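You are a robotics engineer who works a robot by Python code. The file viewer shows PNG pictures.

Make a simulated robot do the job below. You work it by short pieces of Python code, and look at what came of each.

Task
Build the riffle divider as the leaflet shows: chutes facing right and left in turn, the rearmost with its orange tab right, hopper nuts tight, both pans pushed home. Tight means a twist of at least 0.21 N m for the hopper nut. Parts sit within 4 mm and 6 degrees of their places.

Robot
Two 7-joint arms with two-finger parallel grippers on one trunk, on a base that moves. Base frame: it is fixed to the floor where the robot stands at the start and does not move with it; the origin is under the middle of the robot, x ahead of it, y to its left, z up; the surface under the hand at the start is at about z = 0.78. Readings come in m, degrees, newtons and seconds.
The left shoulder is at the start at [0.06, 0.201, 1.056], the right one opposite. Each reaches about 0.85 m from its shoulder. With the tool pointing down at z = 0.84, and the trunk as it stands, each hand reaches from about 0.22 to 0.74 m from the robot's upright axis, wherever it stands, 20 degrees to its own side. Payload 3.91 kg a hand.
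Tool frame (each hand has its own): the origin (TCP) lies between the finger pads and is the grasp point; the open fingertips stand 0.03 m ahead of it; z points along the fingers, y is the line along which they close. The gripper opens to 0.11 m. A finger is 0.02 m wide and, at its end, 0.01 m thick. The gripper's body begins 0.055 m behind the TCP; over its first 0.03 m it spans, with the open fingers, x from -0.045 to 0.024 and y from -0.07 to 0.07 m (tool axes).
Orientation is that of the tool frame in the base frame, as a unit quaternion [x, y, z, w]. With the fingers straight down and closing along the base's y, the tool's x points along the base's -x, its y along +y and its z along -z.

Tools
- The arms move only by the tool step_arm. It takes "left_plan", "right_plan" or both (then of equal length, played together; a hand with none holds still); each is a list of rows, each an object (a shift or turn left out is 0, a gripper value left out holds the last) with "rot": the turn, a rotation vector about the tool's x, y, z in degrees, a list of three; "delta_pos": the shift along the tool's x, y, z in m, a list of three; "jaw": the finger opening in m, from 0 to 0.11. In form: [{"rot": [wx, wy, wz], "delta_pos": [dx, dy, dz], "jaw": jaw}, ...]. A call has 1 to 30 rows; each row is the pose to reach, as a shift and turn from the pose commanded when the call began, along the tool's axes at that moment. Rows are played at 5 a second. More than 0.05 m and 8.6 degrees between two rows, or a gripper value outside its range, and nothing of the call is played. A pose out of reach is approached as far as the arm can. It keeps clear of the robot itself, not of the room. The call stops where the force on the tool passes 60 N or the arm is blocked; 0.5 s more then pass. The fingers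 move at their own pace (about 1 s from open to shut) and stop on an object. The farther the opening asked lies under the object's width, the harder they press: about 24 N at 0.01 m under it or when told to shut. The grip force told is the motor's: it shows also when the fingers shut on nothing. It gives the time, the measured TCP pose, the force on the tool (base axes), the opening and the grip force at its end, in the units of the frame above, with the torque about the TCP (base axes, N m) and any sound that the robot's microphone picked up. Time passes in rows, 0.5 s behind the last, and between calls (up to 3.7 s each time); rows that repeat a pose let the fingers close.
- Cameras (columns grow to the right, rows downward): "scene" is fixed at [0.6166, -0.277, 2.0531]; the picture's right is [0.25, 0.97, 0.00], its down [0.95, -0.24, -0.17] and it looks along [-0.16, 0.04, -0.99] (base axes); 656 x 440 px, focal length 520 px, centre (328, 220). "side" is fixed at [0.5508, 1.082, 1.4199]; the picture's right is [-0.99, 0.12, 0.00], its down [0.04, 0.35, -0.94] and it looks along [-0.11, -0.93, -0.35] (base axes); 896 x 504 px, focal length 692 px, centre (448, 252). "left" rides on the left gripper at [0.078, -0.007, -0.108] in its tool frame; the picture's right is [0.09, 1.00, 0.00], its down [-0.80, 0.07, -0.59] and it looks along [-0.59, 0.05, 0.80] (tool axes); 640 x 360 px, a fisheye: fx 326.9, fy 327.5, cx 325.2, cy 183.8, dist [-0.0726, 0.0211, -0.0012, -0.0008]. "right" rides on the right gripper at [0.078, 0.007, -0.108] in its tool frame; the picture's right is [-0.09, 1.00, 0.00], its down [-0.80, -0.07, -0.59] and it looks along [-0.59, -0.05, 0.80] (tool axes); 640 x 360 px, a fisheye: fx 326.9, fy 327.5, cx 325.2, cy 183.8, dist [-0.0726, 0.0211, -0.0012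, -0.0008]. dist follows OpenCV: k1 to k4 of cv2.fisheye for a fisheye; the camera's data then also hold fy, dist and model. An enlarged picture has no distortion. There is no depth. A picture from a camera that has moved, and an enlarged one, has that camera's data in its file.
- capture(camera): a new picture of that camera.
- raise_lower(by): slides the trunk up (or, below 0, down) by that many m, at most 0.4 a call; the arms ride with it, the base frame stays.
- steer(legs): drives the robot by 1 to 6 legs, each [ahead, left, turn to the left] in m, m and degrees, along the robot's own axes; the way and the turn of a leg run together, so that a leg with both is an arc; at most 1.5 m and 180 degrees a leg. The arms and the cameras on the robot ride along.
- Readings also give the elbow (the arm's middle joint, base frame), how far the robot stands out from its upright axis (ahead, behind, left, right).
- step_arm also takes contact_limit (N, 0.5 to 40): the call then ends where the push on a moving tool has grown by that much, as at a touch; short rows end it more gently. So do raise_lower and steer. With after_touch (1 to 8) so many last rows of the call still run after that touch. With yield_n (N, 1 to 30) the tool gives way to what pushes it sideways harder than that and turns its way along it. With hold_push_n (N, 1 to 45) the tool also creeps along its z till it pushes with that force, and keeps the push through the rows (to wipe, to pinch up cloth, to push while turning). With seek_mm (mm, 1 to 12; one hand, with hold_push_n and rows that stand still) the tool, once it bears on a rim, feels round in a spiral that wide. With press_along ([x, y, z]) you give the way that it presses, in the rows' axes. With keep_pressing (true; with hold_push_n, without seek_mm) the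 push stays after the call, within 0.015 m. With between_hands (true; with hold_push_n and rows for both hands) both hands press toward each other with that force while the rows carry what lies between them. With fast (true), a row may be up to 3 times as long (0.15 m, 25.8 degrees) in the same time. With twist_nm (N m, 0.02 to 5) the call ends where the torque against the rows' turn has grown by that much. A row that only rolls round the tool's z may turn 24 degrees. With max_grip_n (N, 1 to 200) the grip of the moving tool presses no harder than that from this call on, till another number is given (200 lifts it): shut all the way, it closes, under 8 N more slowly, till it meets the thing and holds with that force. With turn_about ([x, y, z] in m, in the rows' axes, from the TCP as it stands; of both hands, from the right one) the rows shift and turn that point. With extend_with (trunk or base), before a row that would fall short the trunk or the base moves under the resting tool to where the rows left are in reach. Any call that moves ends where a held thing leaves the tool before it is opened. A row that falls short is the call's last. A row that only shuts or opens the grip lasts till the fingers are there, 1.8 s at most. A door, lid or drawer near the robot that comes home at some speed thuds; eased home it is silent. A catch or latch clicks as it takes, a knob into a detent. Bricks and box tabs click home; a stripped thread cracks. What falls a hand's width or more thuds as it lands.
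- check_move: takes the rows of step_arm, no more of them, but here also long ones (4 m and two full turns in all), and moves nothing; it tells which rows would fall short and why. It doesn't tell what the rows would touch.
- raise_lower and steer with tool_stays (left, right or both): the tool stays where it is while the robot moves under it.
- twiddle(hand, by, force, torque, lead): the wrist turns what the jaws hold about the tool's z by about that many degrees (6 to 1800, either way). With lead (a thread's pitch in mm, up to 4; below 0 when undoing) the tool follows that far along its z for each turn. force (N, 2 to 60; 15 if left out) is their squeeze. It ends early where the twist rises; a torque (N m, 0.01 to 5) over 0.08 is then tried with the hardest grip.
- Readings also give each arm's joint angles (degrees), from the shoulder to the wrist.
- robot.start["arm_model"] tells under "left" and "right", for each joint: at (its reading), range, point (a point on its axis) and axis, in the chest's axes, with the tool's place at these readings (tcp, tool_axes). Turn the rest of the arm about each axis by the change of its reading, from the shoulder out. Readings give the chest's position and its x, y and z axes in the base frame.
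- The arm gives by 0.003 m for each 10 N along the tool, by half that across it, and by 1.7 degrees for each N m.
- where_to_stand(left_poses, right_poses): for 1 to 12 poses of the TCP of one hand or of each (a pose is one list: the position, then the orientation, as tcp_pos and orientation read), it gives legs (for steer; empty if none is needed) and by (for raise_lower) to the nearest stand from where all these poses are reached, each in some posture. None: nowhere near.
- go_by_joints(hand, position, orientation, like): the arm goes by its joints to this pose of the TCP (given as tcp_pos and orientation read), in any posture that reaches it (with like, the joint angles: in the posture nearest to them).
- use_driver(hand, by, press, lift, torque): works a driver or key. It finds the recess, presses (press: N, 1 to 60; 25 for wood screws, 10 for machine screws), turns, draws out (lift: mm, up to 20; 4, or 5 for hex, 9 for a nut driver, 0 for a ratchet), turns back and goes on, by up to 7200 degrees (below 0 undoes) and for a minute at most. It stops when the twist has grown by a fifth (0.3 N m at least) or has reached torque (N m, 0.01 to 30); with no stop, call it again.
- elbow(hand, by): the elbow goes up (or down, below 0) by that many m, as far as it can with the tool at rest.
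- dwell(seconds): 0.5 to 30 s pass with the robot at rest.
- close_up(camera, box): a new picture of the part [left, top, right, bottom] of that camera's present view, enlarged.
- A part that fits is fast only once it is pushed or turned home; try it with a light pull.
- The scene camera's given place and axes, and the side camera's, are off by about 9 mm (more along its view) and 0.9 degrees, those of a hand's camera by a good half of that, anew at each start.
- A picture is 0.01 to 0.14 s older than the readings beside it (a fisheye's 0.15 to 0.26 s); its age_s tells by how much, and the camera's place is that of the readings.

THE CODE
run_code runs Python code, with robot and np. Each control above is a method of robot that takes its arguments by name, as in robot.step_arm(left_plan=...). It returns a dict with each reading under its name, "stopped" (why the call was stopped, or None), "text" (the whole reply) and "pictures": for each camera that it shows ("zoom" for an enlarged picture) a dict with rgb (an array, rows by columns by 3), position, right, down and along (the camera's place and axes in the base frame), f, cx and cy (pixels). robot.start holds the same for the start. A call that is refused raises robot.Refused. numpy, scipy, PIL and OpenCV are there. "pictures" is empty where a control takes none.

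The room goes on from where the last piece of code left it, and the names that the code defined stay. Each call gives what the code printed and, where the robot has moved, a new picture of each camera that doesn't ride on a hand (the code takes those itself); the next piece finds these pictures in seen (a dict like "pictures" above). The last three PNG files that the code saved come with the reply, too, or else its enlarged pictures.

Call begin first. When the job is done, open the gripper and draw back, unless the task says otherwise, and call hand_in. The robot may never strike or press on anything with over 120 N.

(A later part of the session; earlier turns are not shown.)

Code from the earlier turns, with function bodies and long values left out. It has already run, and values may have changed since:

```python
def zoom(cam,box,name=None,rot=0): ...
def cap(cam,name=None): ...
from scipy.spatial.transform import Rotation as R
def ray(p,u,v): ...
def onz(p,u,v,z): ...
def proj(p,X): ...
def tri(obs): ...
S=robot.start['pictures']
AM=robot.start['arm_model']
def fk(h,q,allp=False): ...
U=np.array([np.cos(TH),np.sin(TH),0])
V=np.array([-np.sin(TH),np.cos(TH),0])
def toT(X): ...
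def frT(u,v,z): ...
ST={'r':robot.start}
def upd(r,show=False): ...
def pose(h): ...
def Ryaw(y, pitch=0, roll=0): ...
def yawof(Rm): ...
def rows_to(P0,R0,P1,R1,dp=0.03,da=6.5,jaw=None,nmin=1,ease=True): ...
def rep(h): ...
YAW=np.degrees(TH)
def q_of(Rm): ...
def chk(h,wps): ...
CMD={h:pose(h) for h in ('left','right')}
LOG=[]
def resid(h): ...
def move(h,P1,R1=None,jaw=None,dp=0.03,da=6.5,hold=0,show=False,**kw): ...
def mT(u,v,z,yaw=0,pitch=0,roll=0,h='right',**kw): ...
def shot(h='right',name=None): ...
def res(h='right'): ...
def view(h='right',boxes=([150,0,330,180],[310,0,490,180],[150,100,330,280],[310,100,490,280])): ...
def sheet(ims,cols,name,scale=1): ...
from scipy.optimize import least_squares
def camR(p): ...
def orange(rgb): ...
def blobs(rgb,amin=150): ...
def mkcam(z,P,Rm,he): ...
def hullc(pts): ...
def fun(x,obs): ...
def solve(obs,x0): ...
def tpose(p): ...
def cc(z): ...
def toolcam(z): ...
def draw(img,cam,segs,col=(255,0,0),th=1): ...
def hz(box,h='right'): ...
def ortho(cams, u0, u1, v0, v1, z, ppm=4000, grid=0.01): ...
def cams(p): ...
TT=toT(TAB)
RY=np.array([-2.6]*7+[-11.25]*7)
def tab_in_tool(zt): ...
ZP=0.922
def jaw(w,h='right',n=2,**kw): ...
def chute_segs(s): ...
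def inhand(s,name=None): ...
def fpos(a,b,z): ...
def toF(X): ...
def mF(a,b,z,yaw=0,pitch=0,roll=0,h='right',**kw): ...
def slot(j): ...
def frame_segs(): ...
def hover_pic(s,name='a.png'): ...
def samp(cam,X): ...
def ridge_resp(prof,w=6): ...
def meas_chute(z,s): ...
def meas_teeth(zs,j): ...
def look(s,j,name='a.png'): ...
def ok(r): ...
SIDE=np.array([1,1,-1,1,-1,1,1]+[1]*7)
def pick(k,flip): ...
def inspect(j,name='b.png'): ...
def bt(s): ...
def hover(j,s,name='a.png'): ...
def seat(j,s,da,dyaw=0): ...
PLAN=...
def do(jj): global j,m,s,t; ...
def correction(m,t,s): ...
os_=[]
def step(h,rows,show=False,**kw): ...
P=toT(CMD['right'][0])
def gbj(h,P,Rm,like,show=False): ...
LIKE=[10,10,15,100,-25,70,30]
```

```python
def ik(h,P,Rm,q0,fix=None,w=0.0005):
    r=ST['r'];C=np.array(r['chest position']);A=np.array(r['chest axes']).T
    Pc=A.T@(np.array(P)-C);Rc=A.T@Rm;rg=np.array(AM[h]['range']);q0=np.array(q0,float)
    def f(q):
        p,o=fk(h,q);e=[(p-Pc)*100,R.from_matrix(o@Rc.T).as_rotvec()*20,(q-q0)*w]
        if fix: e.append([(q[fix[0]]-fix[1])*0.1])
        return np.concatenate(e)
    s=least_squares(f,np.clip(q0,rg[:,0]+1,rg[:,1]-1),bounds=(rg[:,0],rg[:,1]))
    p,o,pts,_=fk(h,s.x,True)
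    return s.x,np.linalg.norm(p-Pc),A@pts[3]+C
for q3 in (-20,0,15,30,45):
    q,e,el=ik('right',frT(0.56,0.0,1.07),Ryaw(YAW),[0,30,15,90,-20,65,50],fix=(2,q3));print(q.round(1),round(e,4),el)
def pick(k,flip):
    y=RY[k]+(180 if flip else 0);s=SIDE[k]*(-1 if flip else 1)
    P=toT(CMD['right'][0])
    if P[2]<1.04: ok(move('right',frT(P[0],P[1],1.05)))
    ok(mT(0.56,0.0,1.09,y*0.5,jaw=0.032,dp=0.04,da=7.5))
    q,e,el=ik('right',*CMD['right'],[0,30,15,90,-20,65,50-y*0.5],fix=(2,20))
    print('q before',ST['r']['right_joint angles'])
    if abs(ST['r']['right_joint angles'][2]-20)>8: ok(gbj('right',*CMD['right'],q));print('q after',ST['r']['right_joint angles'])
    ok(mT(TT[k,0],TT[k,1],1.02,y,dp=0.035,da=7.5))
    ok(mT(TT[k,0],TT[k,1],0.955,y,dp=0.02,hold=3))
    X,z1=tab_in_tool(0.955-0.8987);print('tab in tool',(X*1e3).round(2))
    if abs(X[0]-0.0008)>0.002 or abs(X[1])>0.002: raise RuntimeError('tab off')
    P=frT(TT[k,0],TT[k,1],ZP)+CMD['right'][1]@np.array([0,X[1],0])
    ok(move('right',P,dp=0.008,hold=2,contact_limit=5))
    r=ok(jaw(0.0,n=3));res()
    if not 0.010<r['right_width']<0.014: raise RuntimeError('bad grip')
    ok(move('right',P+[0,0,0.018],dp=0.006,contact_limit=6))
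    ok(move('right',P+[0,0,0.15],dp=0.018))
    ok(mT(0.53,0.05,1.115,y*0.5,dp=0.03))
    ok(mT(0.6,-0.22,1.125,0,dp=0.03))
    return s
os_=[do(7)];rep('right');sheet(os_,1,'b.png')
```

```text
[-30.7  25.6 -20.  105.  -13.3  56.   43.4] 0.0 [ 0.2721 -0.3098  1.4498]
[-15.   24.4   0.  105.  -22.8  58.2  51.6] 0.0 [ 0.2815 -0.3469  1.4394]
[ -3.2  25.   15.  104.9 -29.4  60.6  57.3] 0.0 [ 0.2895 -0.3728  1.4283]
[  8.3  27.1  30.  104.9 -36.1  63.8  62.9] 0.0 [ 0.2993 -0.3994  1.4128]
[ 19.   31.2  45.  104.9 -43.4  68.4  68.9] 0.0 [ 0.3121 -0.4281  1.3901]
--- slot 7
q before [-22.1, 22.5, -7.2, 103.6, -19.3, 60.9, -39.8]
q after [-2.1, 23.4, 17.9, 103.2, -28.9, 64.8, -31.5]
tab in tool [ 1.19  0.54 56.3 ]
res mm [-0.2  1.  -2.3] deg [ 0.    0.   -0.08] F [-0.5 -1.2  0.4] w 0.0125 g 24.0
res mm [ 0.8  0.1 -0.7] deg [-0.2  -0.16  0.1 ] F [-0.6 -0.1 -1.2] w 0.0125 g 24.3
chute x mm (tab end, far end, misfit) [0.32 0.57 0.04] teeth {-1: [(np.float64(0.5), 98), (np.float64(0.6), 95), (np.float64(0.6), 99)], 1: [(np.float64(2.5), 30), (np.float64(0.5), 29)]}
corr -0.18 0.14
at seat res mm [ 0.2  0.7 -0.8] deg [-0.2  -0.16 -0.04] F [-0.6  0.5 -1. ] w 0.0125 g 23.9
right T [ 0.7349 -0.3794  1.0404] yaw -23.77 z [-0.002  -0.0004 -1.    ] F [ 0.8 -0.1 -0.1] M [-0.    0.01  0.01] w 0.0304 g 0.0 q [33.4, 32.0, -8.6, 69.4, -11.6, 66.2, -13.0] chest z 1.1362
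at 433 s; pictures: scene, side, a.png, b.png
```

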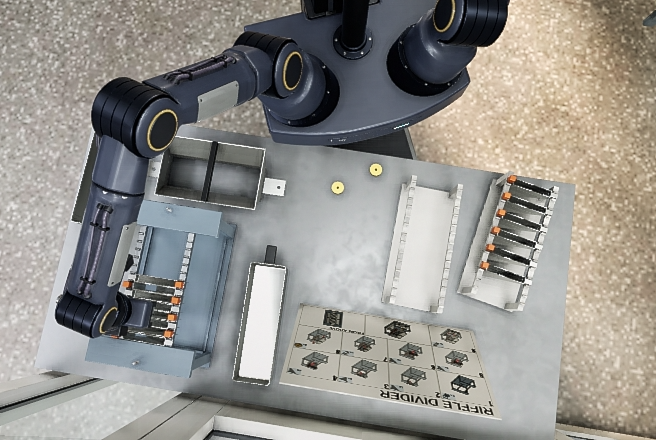

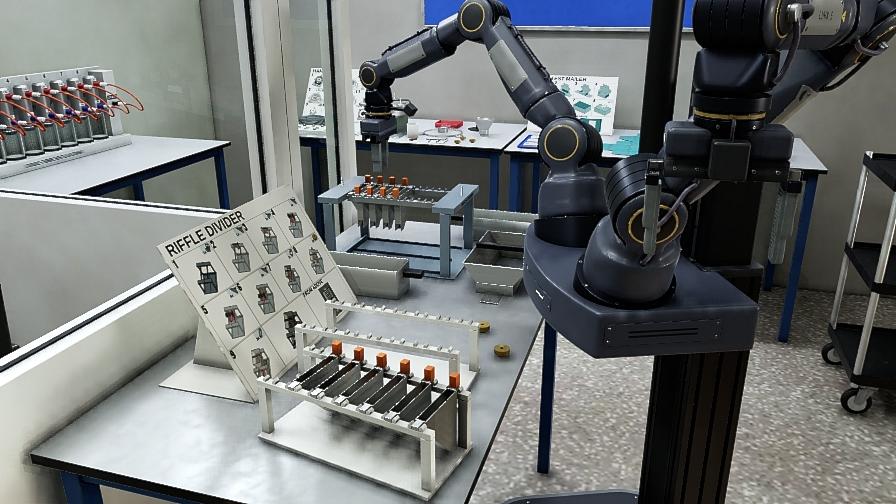

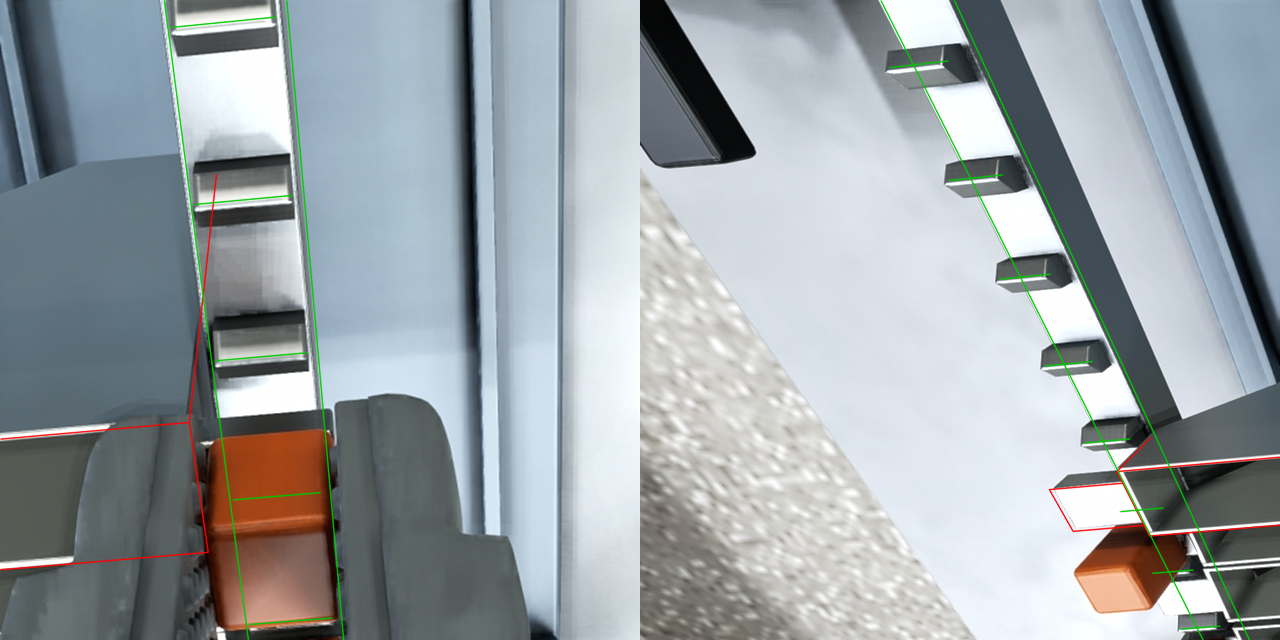

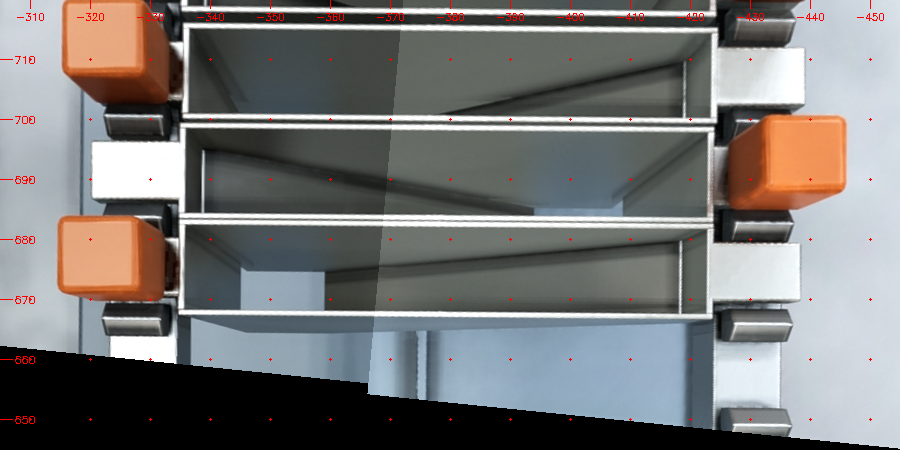

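```python
def hover(j,s,name='a.png'):
    a0=max(min(slot(j)-0.02,0.04),(slot(j)+slot(13))/2)
    ok(mF(a0,bt(s)+s*0.003,1.125,dp=0.03,hold=1))
    ok(mF(a0,bt(s)+s*0.003,1.035,dp=0.015,contact_limit=5))
    ok(mF(max(slot(j)-0.002,slot(13)),bt(s)+s*0.002,1.033,dp=0.012))
    ok(mF(slot(j),bt(s),1.007,dp=0.008,hold=3,contact_limit=4));res()
    return look(s,j,name)
os_=[]
for jj in (8,9,10):
    os_.append(do(jj));rep('right')
sheet(os_,1,'b.png')
```

```text
--- slot 8
q before [-16.6, 22.4, -0.5, 103.5, -22.0, 61.7, 56.7]
q after [0.3, 23.5, 20.9, 103.4, -30.4, 65.1, 63.9]
tab in tool [ 1.28 -0.05 56.3 ]
res mm [ 0.7  0.6 -0.2] deg [-0.02  0.23  0.26] F [ 0.4 -0.5 -0.4] w 0.0125 g 24.0
res mm [ 0.2  0.5 -0.7] deg [-0.2  -0.16 -0.15] F [-1.1  0.1  0. ] w 0.0125 g 24.1
chute x mm (tab end, far end, misfit) [1.31 0.96 0.04] teeth {-1: [(np.float64(2.1), 28), (np.float64(0.1), 23)], 1: [(np.float64(0.1), 91), (np.float64(0.1), 92), (np.float64(0.1), 94)]}
corr -0.39 0.19
at seat res mm [ 0.7 -1.3  0.7] deg [-0.07 -0.25 -0.34] F [ 1.5 -0.3  0.3] w 0.0125 g 24.1
right T [ 0.7174 -0.38    1.039 ] yaw -23.79 z [ 0.  0. -1.] F [ 0.1 -0.7 -0.4] M [0.01 0.   0.  ] w 0.0304 g 0.1 q [36.9, 29.0, -3.5, 74.3, -15.2, 64.4, -10.8] chest z 1.136
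--- slot 9
q before [1.7, 23.8, 22.5, 103.4, -30.9, 65.0, -25.7]
tab in tool [-0.74  0.35 56.3 ]
res mm [ 1.  -0.3  0. ] deg [-0.02  0.23  0.26] F [-0.1  0.6  1. ] w 0.0123 g 23.6
res mm [ 1.  -0.   0.7] deg [0.2  0.16 0.21] F [-0.4  0.1 -0.3] w 0.0123 g 24.2
chute x mm (tab end, far end, misfit) [0.59 0.94 0.04] teeth {-1: [(np.float64(-0.2), 94), (np.float64(-0.1), 93), (np.float64(0.0), 100)], 1: [(np.float64(2.0), 27), (np.float64(0.0), 25)]}
corr -0.61 0.19
at seat res mm [-0.2  0.8  0.8] deg [0.09 0.14 0.02] F [ 0.2  0.3 -0.3] w 0.0123 g 23.7
right T [ 0.7014 -0.3802  1.0407] yaw -23.54 z [-0.0043  0.0012 -1.    ] F [-0.6  0.1 -0.4] M [-0.    0.01 -0.02] w 0.0304 g 0.0 q [35.7, 26.5, -6.2, 78.5, -13.8, 62.6, -12.3] chest z 1.1353
--- slot 10
q before [-10.9, 22.4, 6.4, 103.2, -24.2, 62.9, 58.5]
q after [0.1, 23.5, 20.5, 103.3, -29.8, 64.9, 63.4]
tab in tool [-0.32 -0.06 56.3 ]
res mm [0.6 0.6 0.2] deg [-0.23 -0.02  0.15] F [-0.8  0.3 -0.1] w 0.0124 g 24.0
res mm [-0.4 -1.1  0.4] deg [-0.16  0.2   0.21] F [-0.9  0.1 -0.6] w 0.0124 g 23.7
chute x mm (tab end, far end, misfit) [1.15 0.85 0.05] teeth {-1: [(np.float64(0.1), 23), (np.float64(0.1), 20)], 1: [(np.float64(1.0), 81), (np.float64(0.9), 82), (np.float64(0.9), 94)]}
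corr 0.25 0.16
at seat res mm [ 1.3 -1.1  1. ] deg [-0.16  0.2  -0.07] F [ 1.2  0.6 -0.2] w 0.0124 g 23.5
right T [ 0.6841 -0.3787  1.04  ] yaw -23.43 z [-0.0035 -0.0028 -1.    ] F [ 0.7 -0.4 -0.2] M [-0.02 -0.02  0.01] w 0.0304 g 0.0 q [37.2, 24.0, -4.6, 82.6, -15.2, 61.0, -11.6] chest z 1.1365
at 558 s; pictures: scene, side, a.png, b.png
```

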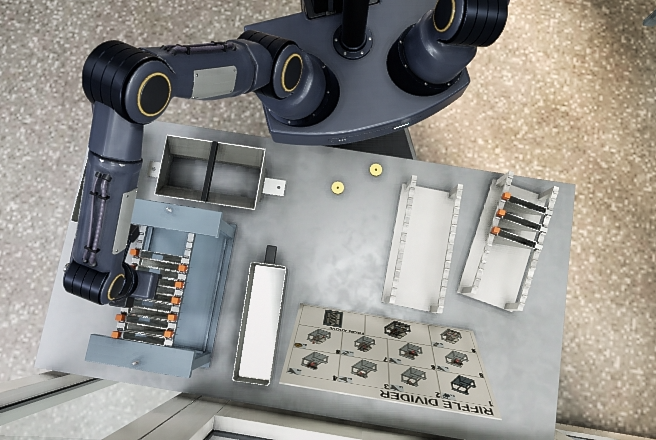

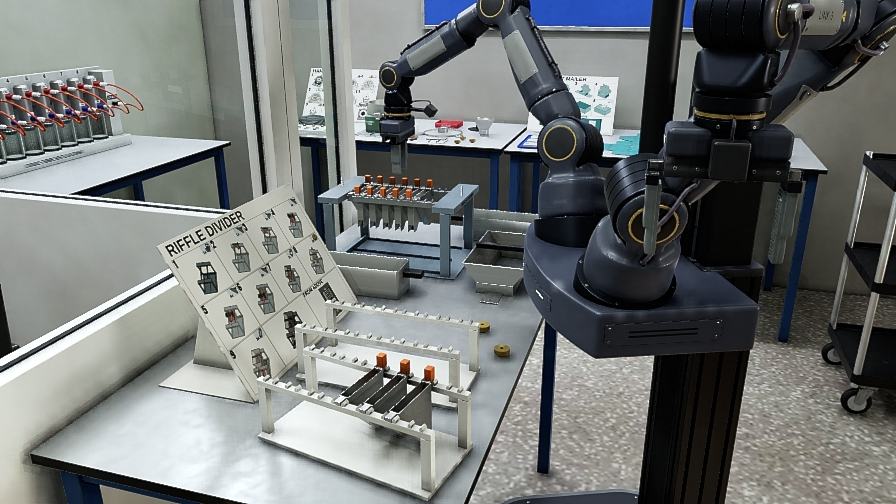

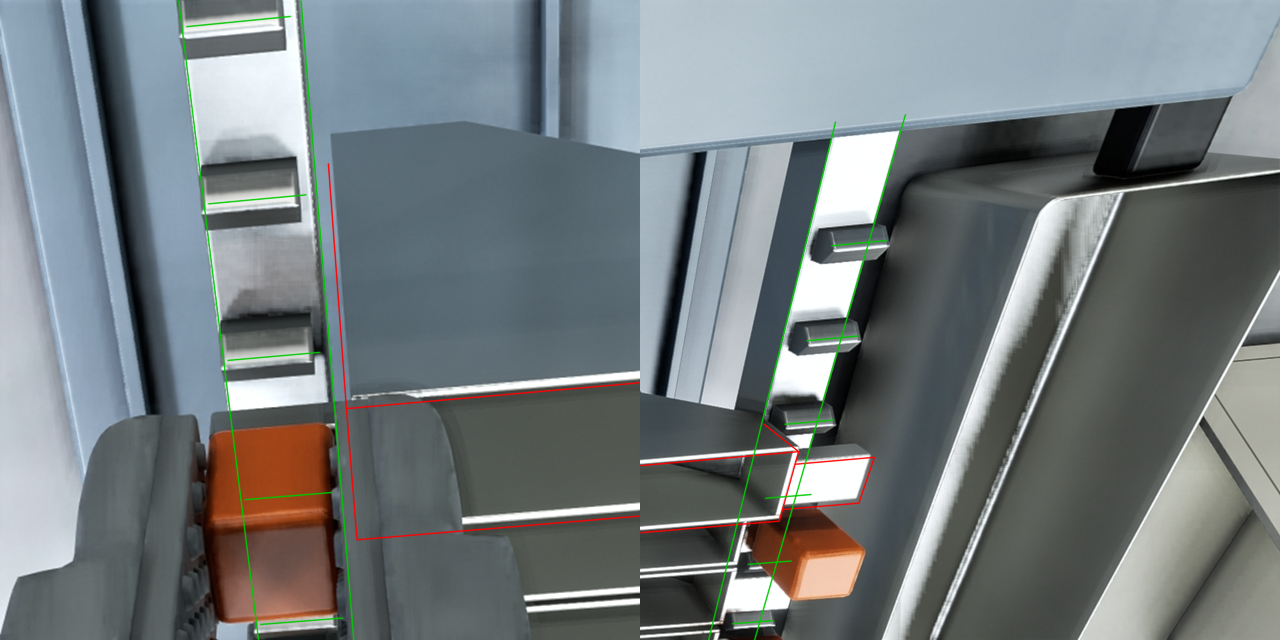

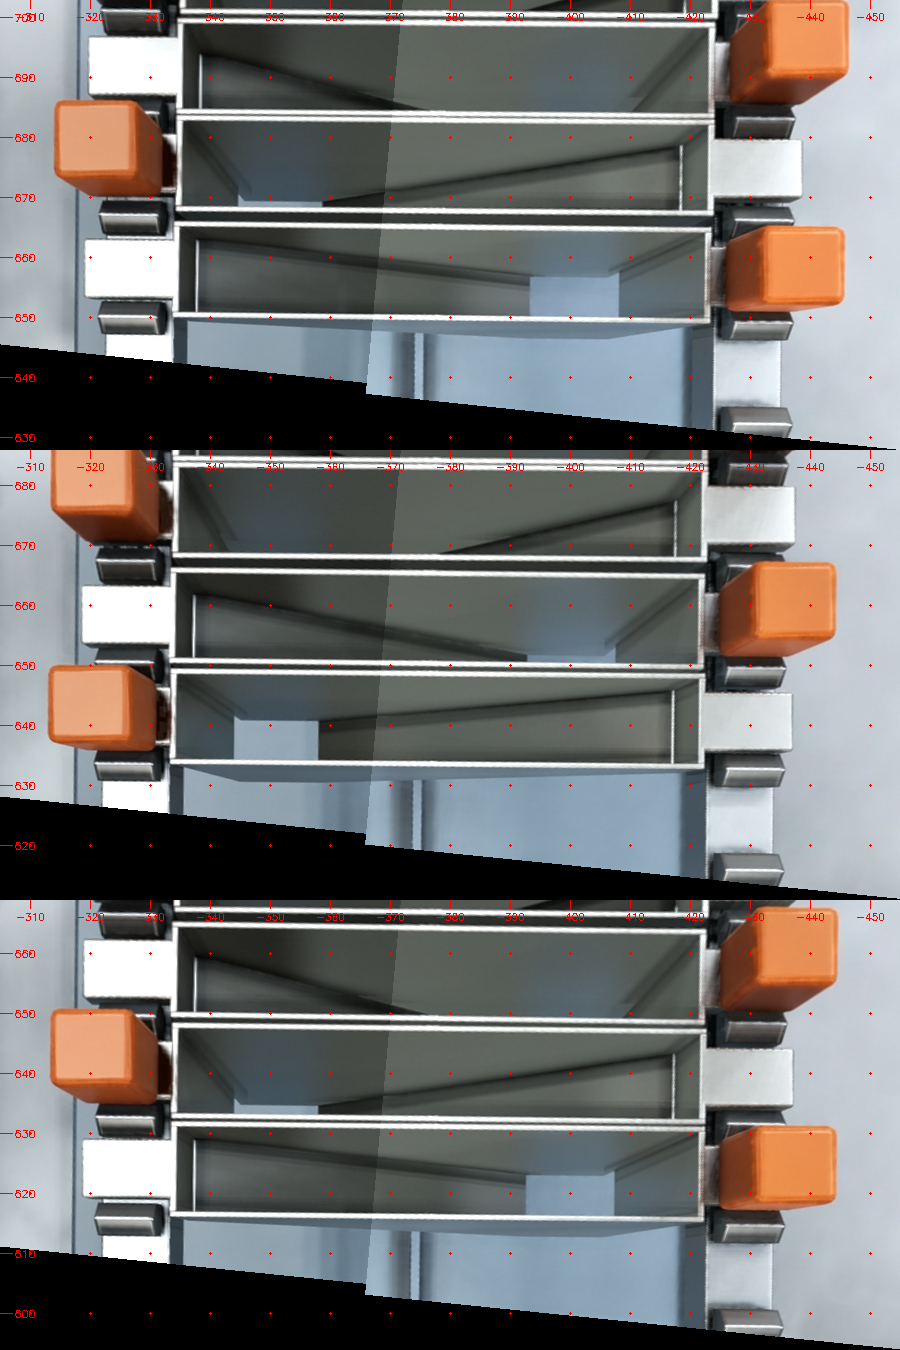

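```python
os_=[]
for jj in (11,12):
    os_.append(do(jj));rep('right')
sheet(os_,1,'b.png')
j=13;s=pick(*PLAN[13]);print(s)
ok(mF(slot(13)-0.0006,bt(s)+s*0.003,1.125,dp=0.03))
ok(mF(slot(13)-0.0006,bt(s)+s*0.003,1.092,dp=0.012,hold=3,contact_limit=3));res()
m,t,ov=look(s,13)
b=proj(S['side'],fpos(slot(13),0,0.99))[0];zoom('side',[b[0]-75,b[1]-42,b[0]+75,b[1]+42],'c.png');
```

```text
--- slot 11
q before [1.5, 23.8, 22.5, 103.3, -30.8, 65.4, -25.5]
tab in tool [-0.34 -0.11 56.3 ]
res mm [-0.3  0.9 -1. ] deg [-0.25  0.2   0.15] F [-0.8 -1.  -0.3] w 0.0123 g 24.2
res mm [-0.5  0.2  0.1] deg [-0.13  0.09 -0.15] F [-0.4  0.6 -0.7] w 0.0123 g 23.9
chute x mm (tab end, far end, misfit) [1.52 1.77 0.04] teeth {-1: [(np.float64(-0.1), 98), (np.float64(0.0), 89)], 1: [(np.float64(-0.9), 24), (np.float64(-0.1), 27)]}
corr 0.37 0.14
at seat res mm [-0.3 -0.1  1.5] deg [-0.09 -0.13 -0.04] F [ 0.7  0.5 -0.2] w 0.0123 g 24.0
right T [ 0.667  -0.3806  1.0389] yaw -23.65 z [ 0.0004 -0.002  -1.    ] F [ 1.1  0.  -0.5] M [ 0.04 -0.    0.04] w 0.0302 g 0.0 q [35.5, 21.7, -7.8, 86.7, -14.0, 58.8, -12.7] chest z 1.1355
--- slot 12
q before [-12.4, 22.2, 4.9, 103.6, -23.8, 62.4, 58.2]
q after [-1.2, 23.3, 19.0, 103.3, -29.3, 64.7, 63.3]
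tab in tool [ 0.6  -0.08 56.3 ]
res mm [ 1.  -0.4  0.5] deg [-0.35  0.08  0.15] F [0.  0.7 0.6] w 0.0121 g 24.2
res mm [ 0.4 -1.  -0.7] deg [-0.05  0.22  0.21] F [ 0.3 -0.2 -0.5] w 0.0121 g 24.1
chute x mm (tab end, far end, misfit) [1.2  0.82 0.04] teeth {-1: [(np.float64(-0.6), 21)], 1: [(np.float64(0.2), 74)]}
corr -0.4 0.21
at seat res mm [0.5 0.1 0.3] deg [-0.05  0.22  0.  ] F [-0.1 -0.2  0.6] w 0.0121 g 24.2
right T [ 0.6507 -0.3794  1.04  ] yaw -23.54 z [-0.0039 -0.0008 -1.    ] F [0.7 0.2 0.2] M [ 0.01  0.   -0.04] w 0.0302 g 0.0 q [37.9, 19.2, -5.2, 90.4, -15.4, 57.8, -12.2] chest z 1.1349
q before [1.8, 23.7, 22.6, 103.3, -30.5, 65.3, -25.9]
tab in tool [ 0.02  0.37 56.3 ]
res mm [-0.   0.1 -0.3] deg [ 0.1   0.13 -0.21] F [-0.3  0.2 -0.8] w 0.0123 g 23.8
-1
res mm [ 0.3 -0.6 -0.5] deg [0.11 0.02 0.21] F [ 0.1  0.3 -0.9] w 0.0123 g 23.7
chute x mm (tab end, far end, misfit) [0.92 1.17 0.04] teeth {-1: [], 1: []}
at 669 s; pictures: scene, side, b.png, a.png, c.png
```

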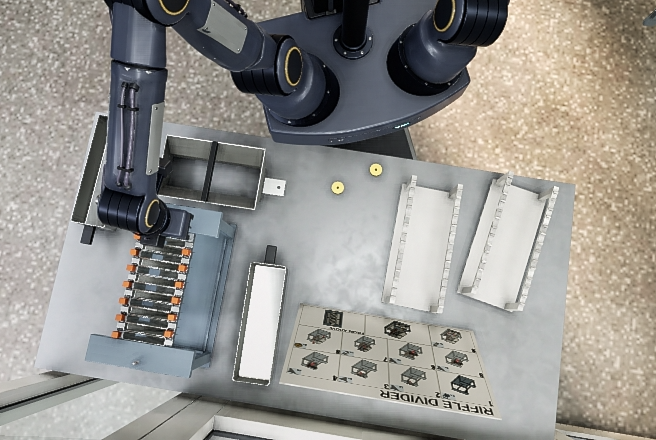

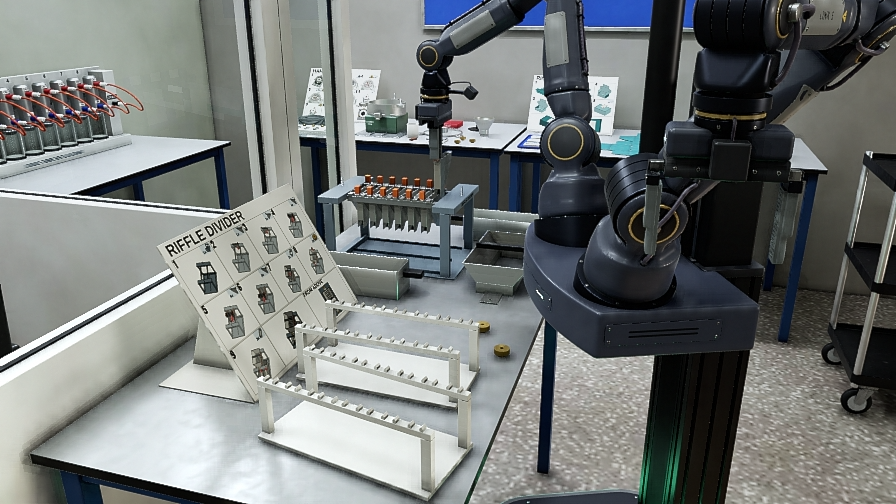

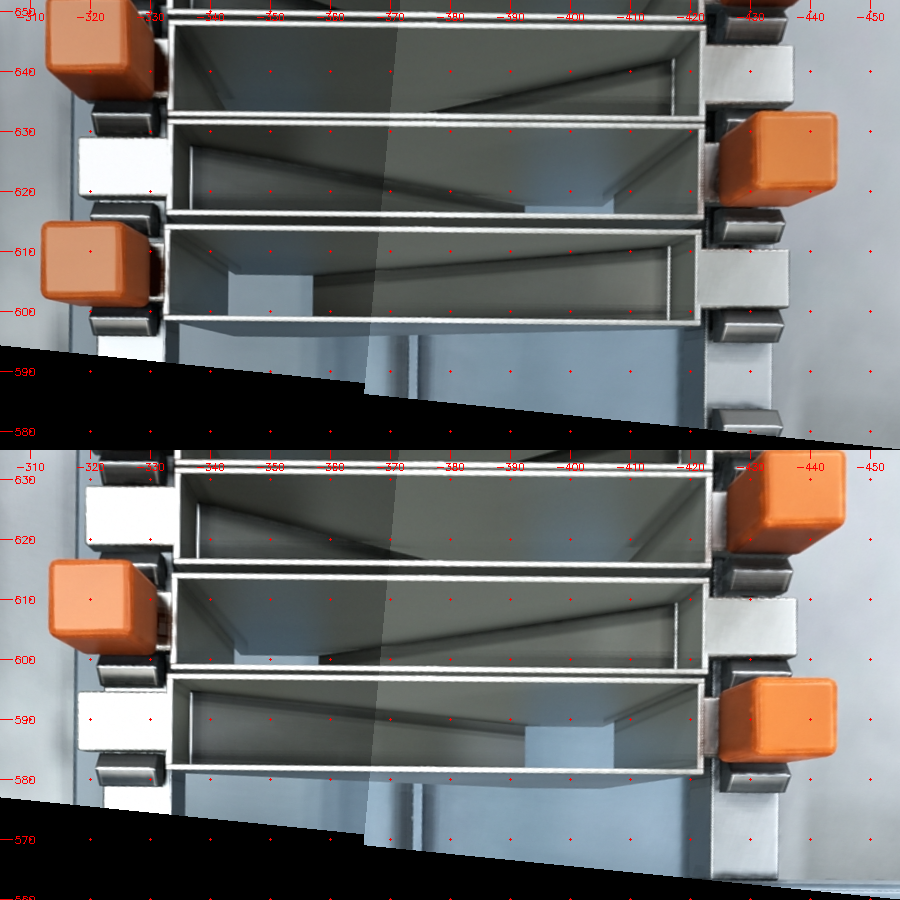

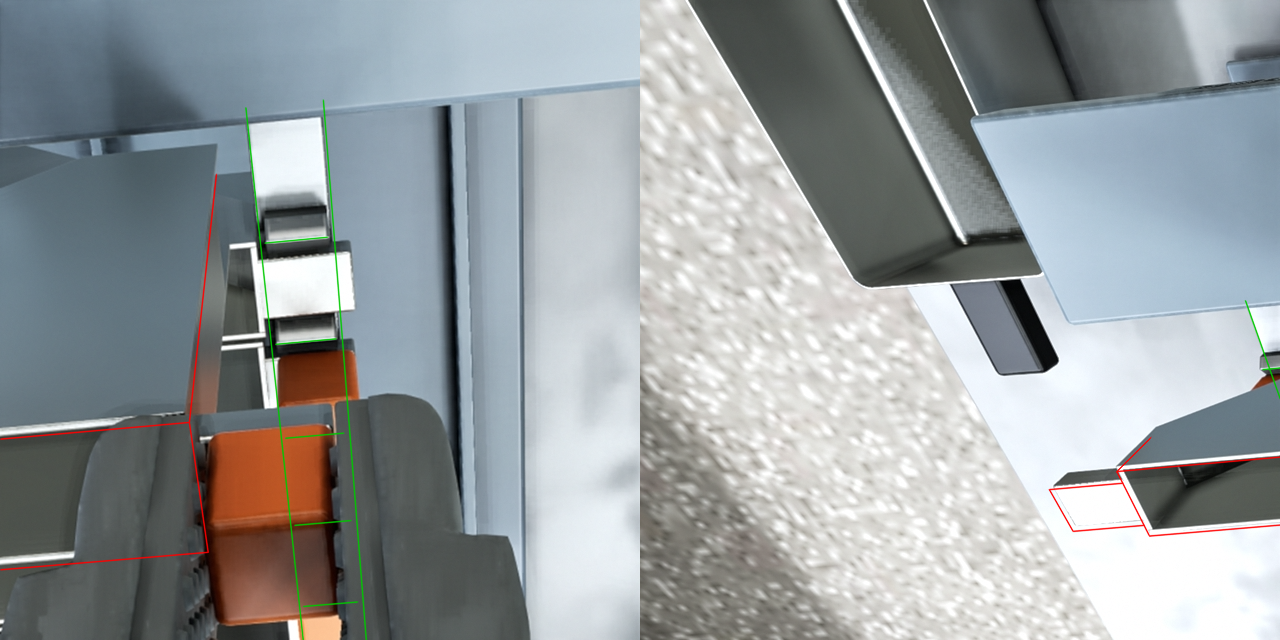

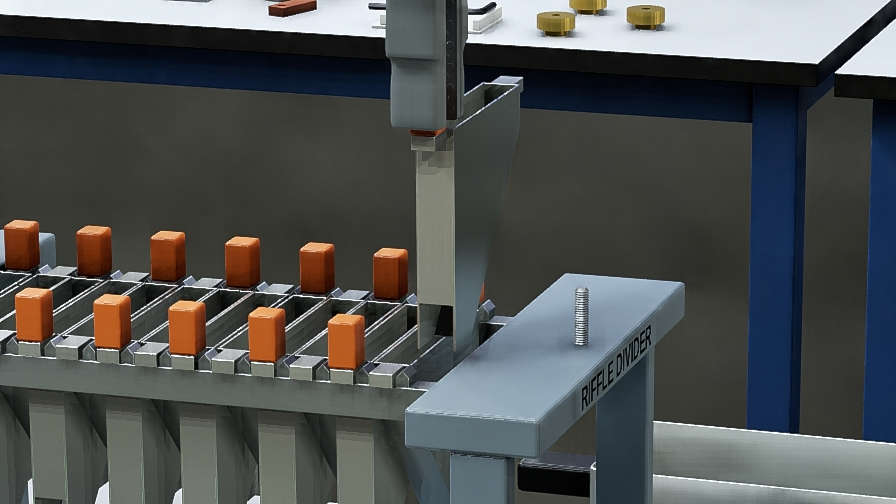

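```python
ok(mF(slot(13)-0.0003,bt(s)+s*0.003,1.075,0.1,dp=0.003,hold=1,contact_limit=2.5));res()
ok(mF(slot(13)-0.0003,bt(s)+s*0.002,1.033,0.1,dp=0.008,contact_limit=3));res()
ok(mF(slot(13)-0.0003,bt(s),1.007,0.1,dp=0.008,hold=2,contact_limit=3));res()
look(s,13,None)
seat(13,s,-0.0004,0.1)
inspect(12,'a.png')
ok(mF(-0.1,0,1.1));ok(mT(0.5,-0.1,1.1,0))
b=proj(S['side'],fpos(0,0,0.93))[0];zoom('side',[b[0]-90,b[1]-50,b[0]+90,b[1]+50],'b.png');
zoom('scene',[70,190,260,380],'c.png');
```

```text
res mm [-0.8  0.8 -0.2] deg [0.11 0.02 0.11] F [-0.7  0.  -1.8] w 0.0123 g 23.9
res mm [ 1.2  0.5 -0.7] deg [0.11 0.02 0.11] F [-1.1  0.6 -2.1] w 0.0123 g 24.1
res mm [-0.8  0.5 -0.7] deg [0.11 0.02 0.11] F [ 0.4 -0.  -0.8] w 0.0123 g 23.9
chute x mm (tab end, far end, misfit) [1. 1. 0.] teeth {-1: [], 1: []}
at seat res mm [ 0.  -0.6  0. ] deg [0.11 0.02 0.11] F [ 0.2 -0.3 -0.2] w 0.0123 g 24.4
at 688 s; pictures: scene, side, a.png, b.png, c.png
```

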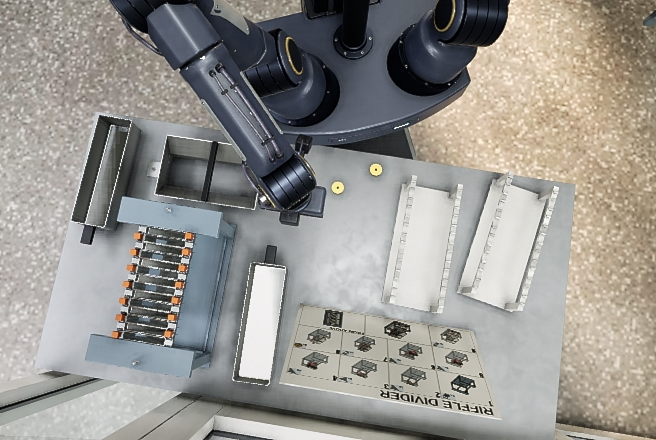

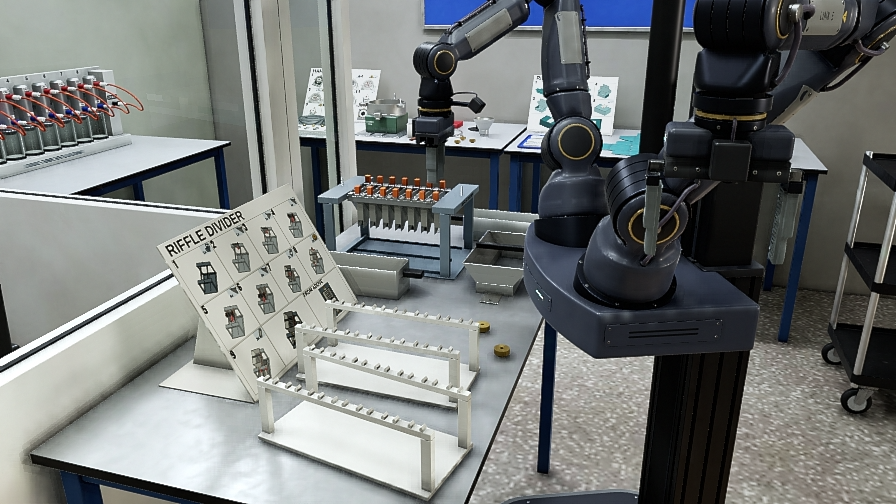

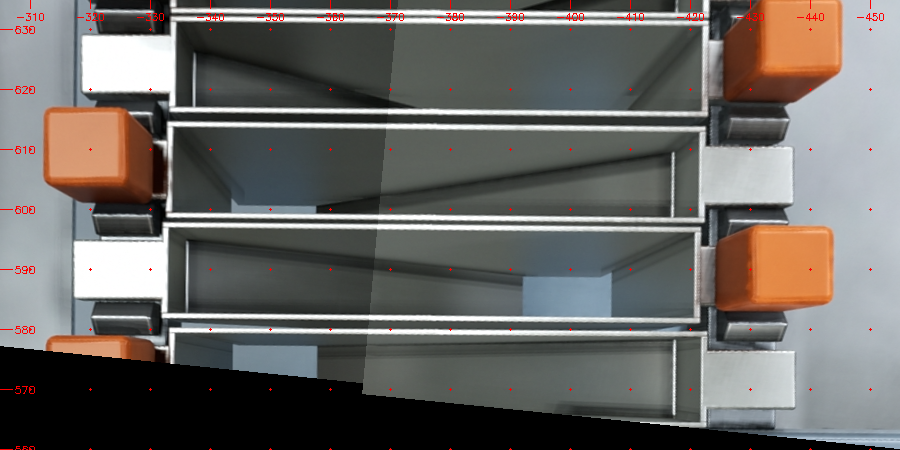

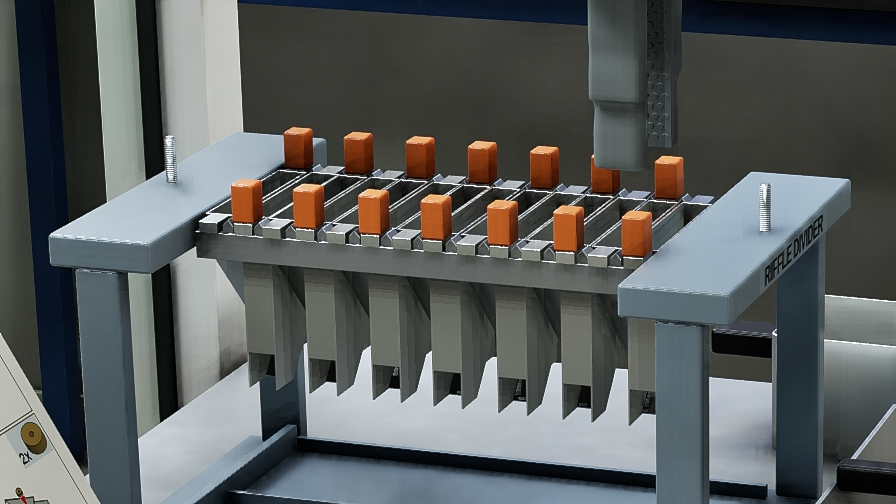

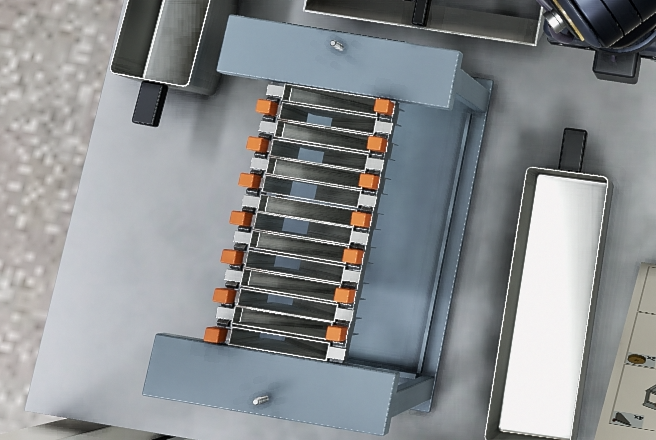

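```python
def drive(du,dv,turn=0,show=False,**kw):
    hd=np.radians(ST['r']['robot x, y, heading'][2]);d=du*U+dv*V
    r=upd(robot.steer(legs=[[float(d[0]*np.cos(hd)+d[1]*np.sin(hd)),float(-d[0]*np.sin(hd)+d[1]*np.cos(hd)),float(turn)]],**kw),show)
    for h in CMD: CMD[h]=pose(h)
    b=r['robot x, y, heading'];print('base',toT([b[0],b[1],0])[:2],b[2]);return r
ok(mT(0.6,-0.15,1.1,0))
ok(drive(-0.10,-0.10))
q,e,el=ik('right',frT(0.52,-0.3,1.08),Ryaw(YAW),[10,20,15,90,-20,65,0],fix=(2,15));print(q,e)
ok(gbj('right',frT(0.52,-0.3,1.08),Ryaw(YAW),q));res();rep('right')
HV=[]
for a in [(0.41,-0.343,1.06,0),(0.395,-0.33,1.06,90),(0.395,-0.17,0.98,90),(0.395,-0.35,1.06,-90),(0.395,-0.49,1.0,-90)]:
    ok(mT(a[0],a[1],1.07,a[3],jaw=0.11));ok(mT(*a,hold=3));res();HV.append(view())
    ok(mT(a[0],a[1],1.07,a[3]))
    if a[3]==90 and a[1]>-0.2: ok(mT(0.42,-0.3,1.07,0))
ok(mT(0.41,-0.343,1.07,0));rep('right')
sheet([p['rgb'] for p in HV],2,'a.png')
sheet([ortho(cams(p),0.30,0.49,-0.54,-0.15,0.846,2400,0.02) for p in (HV[0],HV[1],HV[3])],1,'b.png')
```

```text
base [ 0.0097 -0.1352] 0.2
[ 28.1935  13.3821  14.9995 103.0513 -26.0928  61.637   21.5548] 1.3681928111037312e-07
res mm [ 0.9 -0.3  0.1] deg [ 0.14 -0.09  0.02] F [ 0.5 -0.4  0.8] w 0.0305 g 0.0
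right T [ 0.5209 -0.3003  1.0801] yaw -23.18 z [ 0.0016  0.0024 -1.    ] F [ 0.5 -0.4  0.8] M [-0.03  0.04 -0.01] w 0.0305 g 0.0 q [26.9, 13.2, 13.8, 103.3, -25.8, 61.5, 21.7] chest z 1.1371
res mm [0.1 0.5 0. ] deg [ 0.02 -0.11  0.13] F [0.4 0.2 0.3] w 0.1096 g 0.1
res mm [-0.7  0.7 -1.1] deg [ 0.    0.   -0.06] F [-0.2  0.5 -0.7] w 0.1096 g 0.1
res mm [-0.6  0.8 -0.3] deg [ 0.    0.   -0.06] F [-0.5  0.4  0.4] w 0.1096 g 0.2
res mm [0.3 0.4 0. ] deg [0.06 0.1  0.2 ] F [-0.   0.3 -1.3] w 0.1096 g 0.0
res mm [-0.1 -0.7  0.3] deg [0.06 0.1  0.2 ] F [-0.6 -0.6  0.2] w 0.1096 g 0.0
right T [ 0.4098 -0.3424  1.0697] yaw -23.07 z [-0.0016 -0.0024 -1.    ] F [-0.  -0.2  0.3] M [-0.02 -0.03  0.  ] w 0.1096 g 0.0 q [18.5, -4.5, -3.5, 124.5, -23.4, 54.6, 14.1] chest z 1.1362
at 726 s; pictures: scene, side, a.png, b.png
```

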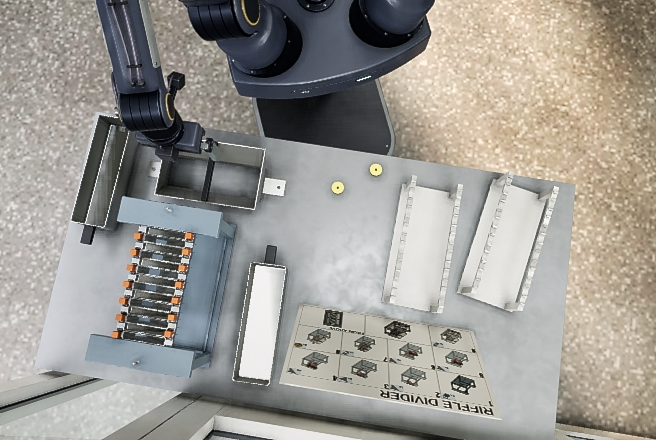

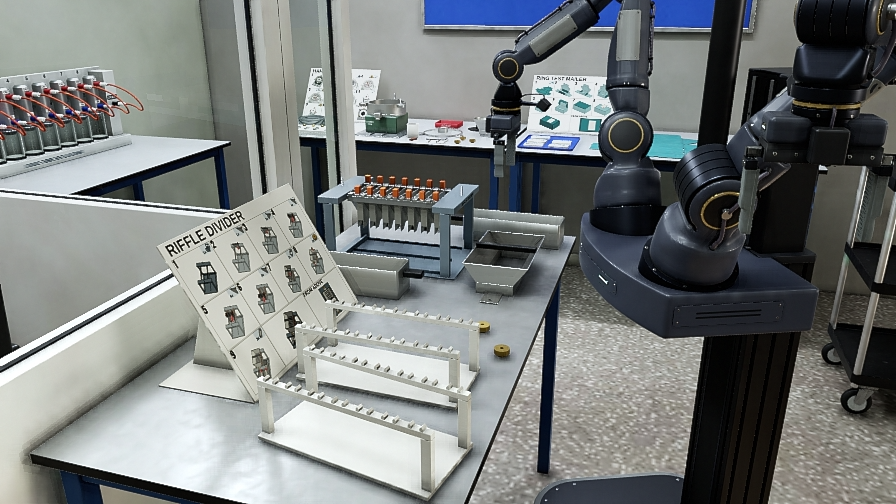

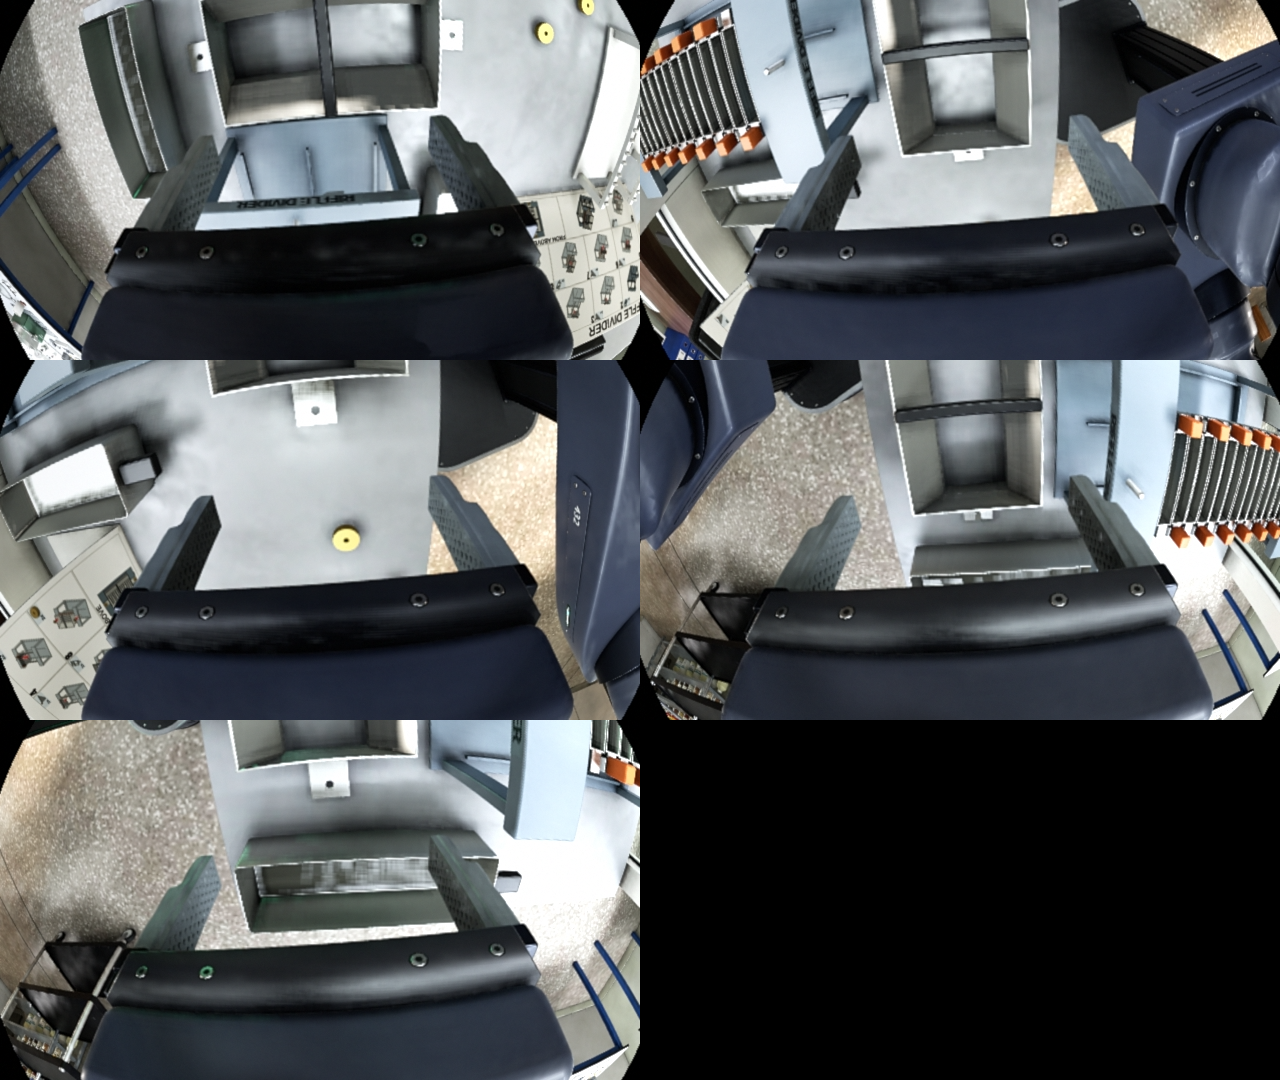

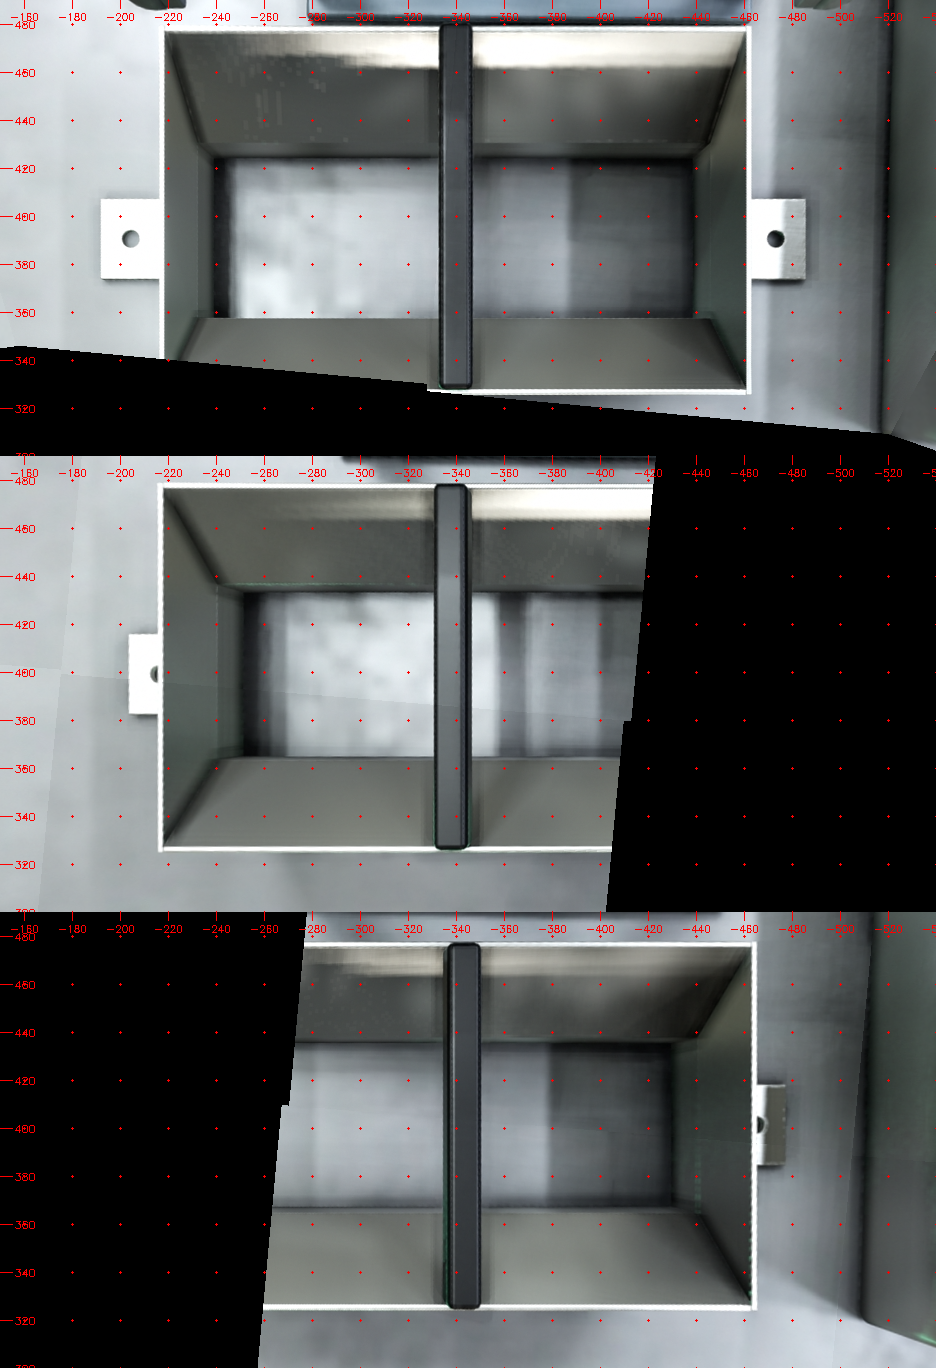

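```python
ims=[]
for p,v0 in ((HV[0],-0.18),(HV[2],-0.18),(HV[0],-0.50),(HV[4],-0.50)):
    ims.append(ortho(cams(p),0.377,0.427,v0-0.025,v0+0.025,0.783,8000,0.005))
for p in (HV[0],HV[1],HV[3]): ims.append(ortho(cams(p),0.44,0.49,-0.365,-0.315,0.854,8000,0.005))
ims.append(ortho(cams(HV[1]),0.315,0.365,-0.365,-0.315,0.854,8000,0.005))
for p in (HV[0],HV[1]): ims.append(ortho(cams(p),0.44,0.49,-0.25,-0.20,0.848,8000,0.005))
for p in (HV[0],HV[3]): ims.append(ortho(cams(p),0.44,0.49,-0.48,-0.43,0.848,8000,0.005))
sheet(ims,4,'a.png')
b=proj(S['side'],frT(0.40,-0.3,0.82))[0];zoom('side',[b[0]-75,b[1]-42,b[0]+75,b[1]+42],'b.png')
ok(mF(-0.13,0,1.06,hold=3));res();SV=[view(boxes=([240,0,400,160],))]
ok(mF(-0.16,0.03,1.06,90,hold=3));res();SV.append(view(boxes=([240,0,400,160],)))
ok(mF(0.07,0,1.08,hold=3,));res();SV.append(view(boxes=([240,100,400,260],)))
ok(mT(0.55,-0.343,1.08,0))
sheet([p['zooms'][0]['rgb'] for p in SV],3,'c.png')
```

```text
res mm [0.1 0.2 1.9] deg [0.11 0.02 0.1 ] F [-0.2  0.2  0.2] w 0.1096 g 0.0
res mm [ 0.2  0.4 -0.4] deg [ 0.16  0.03 -0.08] F [0.2 0.4 0.2] w 0.1096 g 0.0
res mm [-0.5  1.1  1.3] deg [-0.04  0.22  0.1 ] F [1.  0.4 0.9] w 0.1096 g 0.0
at 739 s; pictures: scene, side, a.png, b.png, c.png
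```

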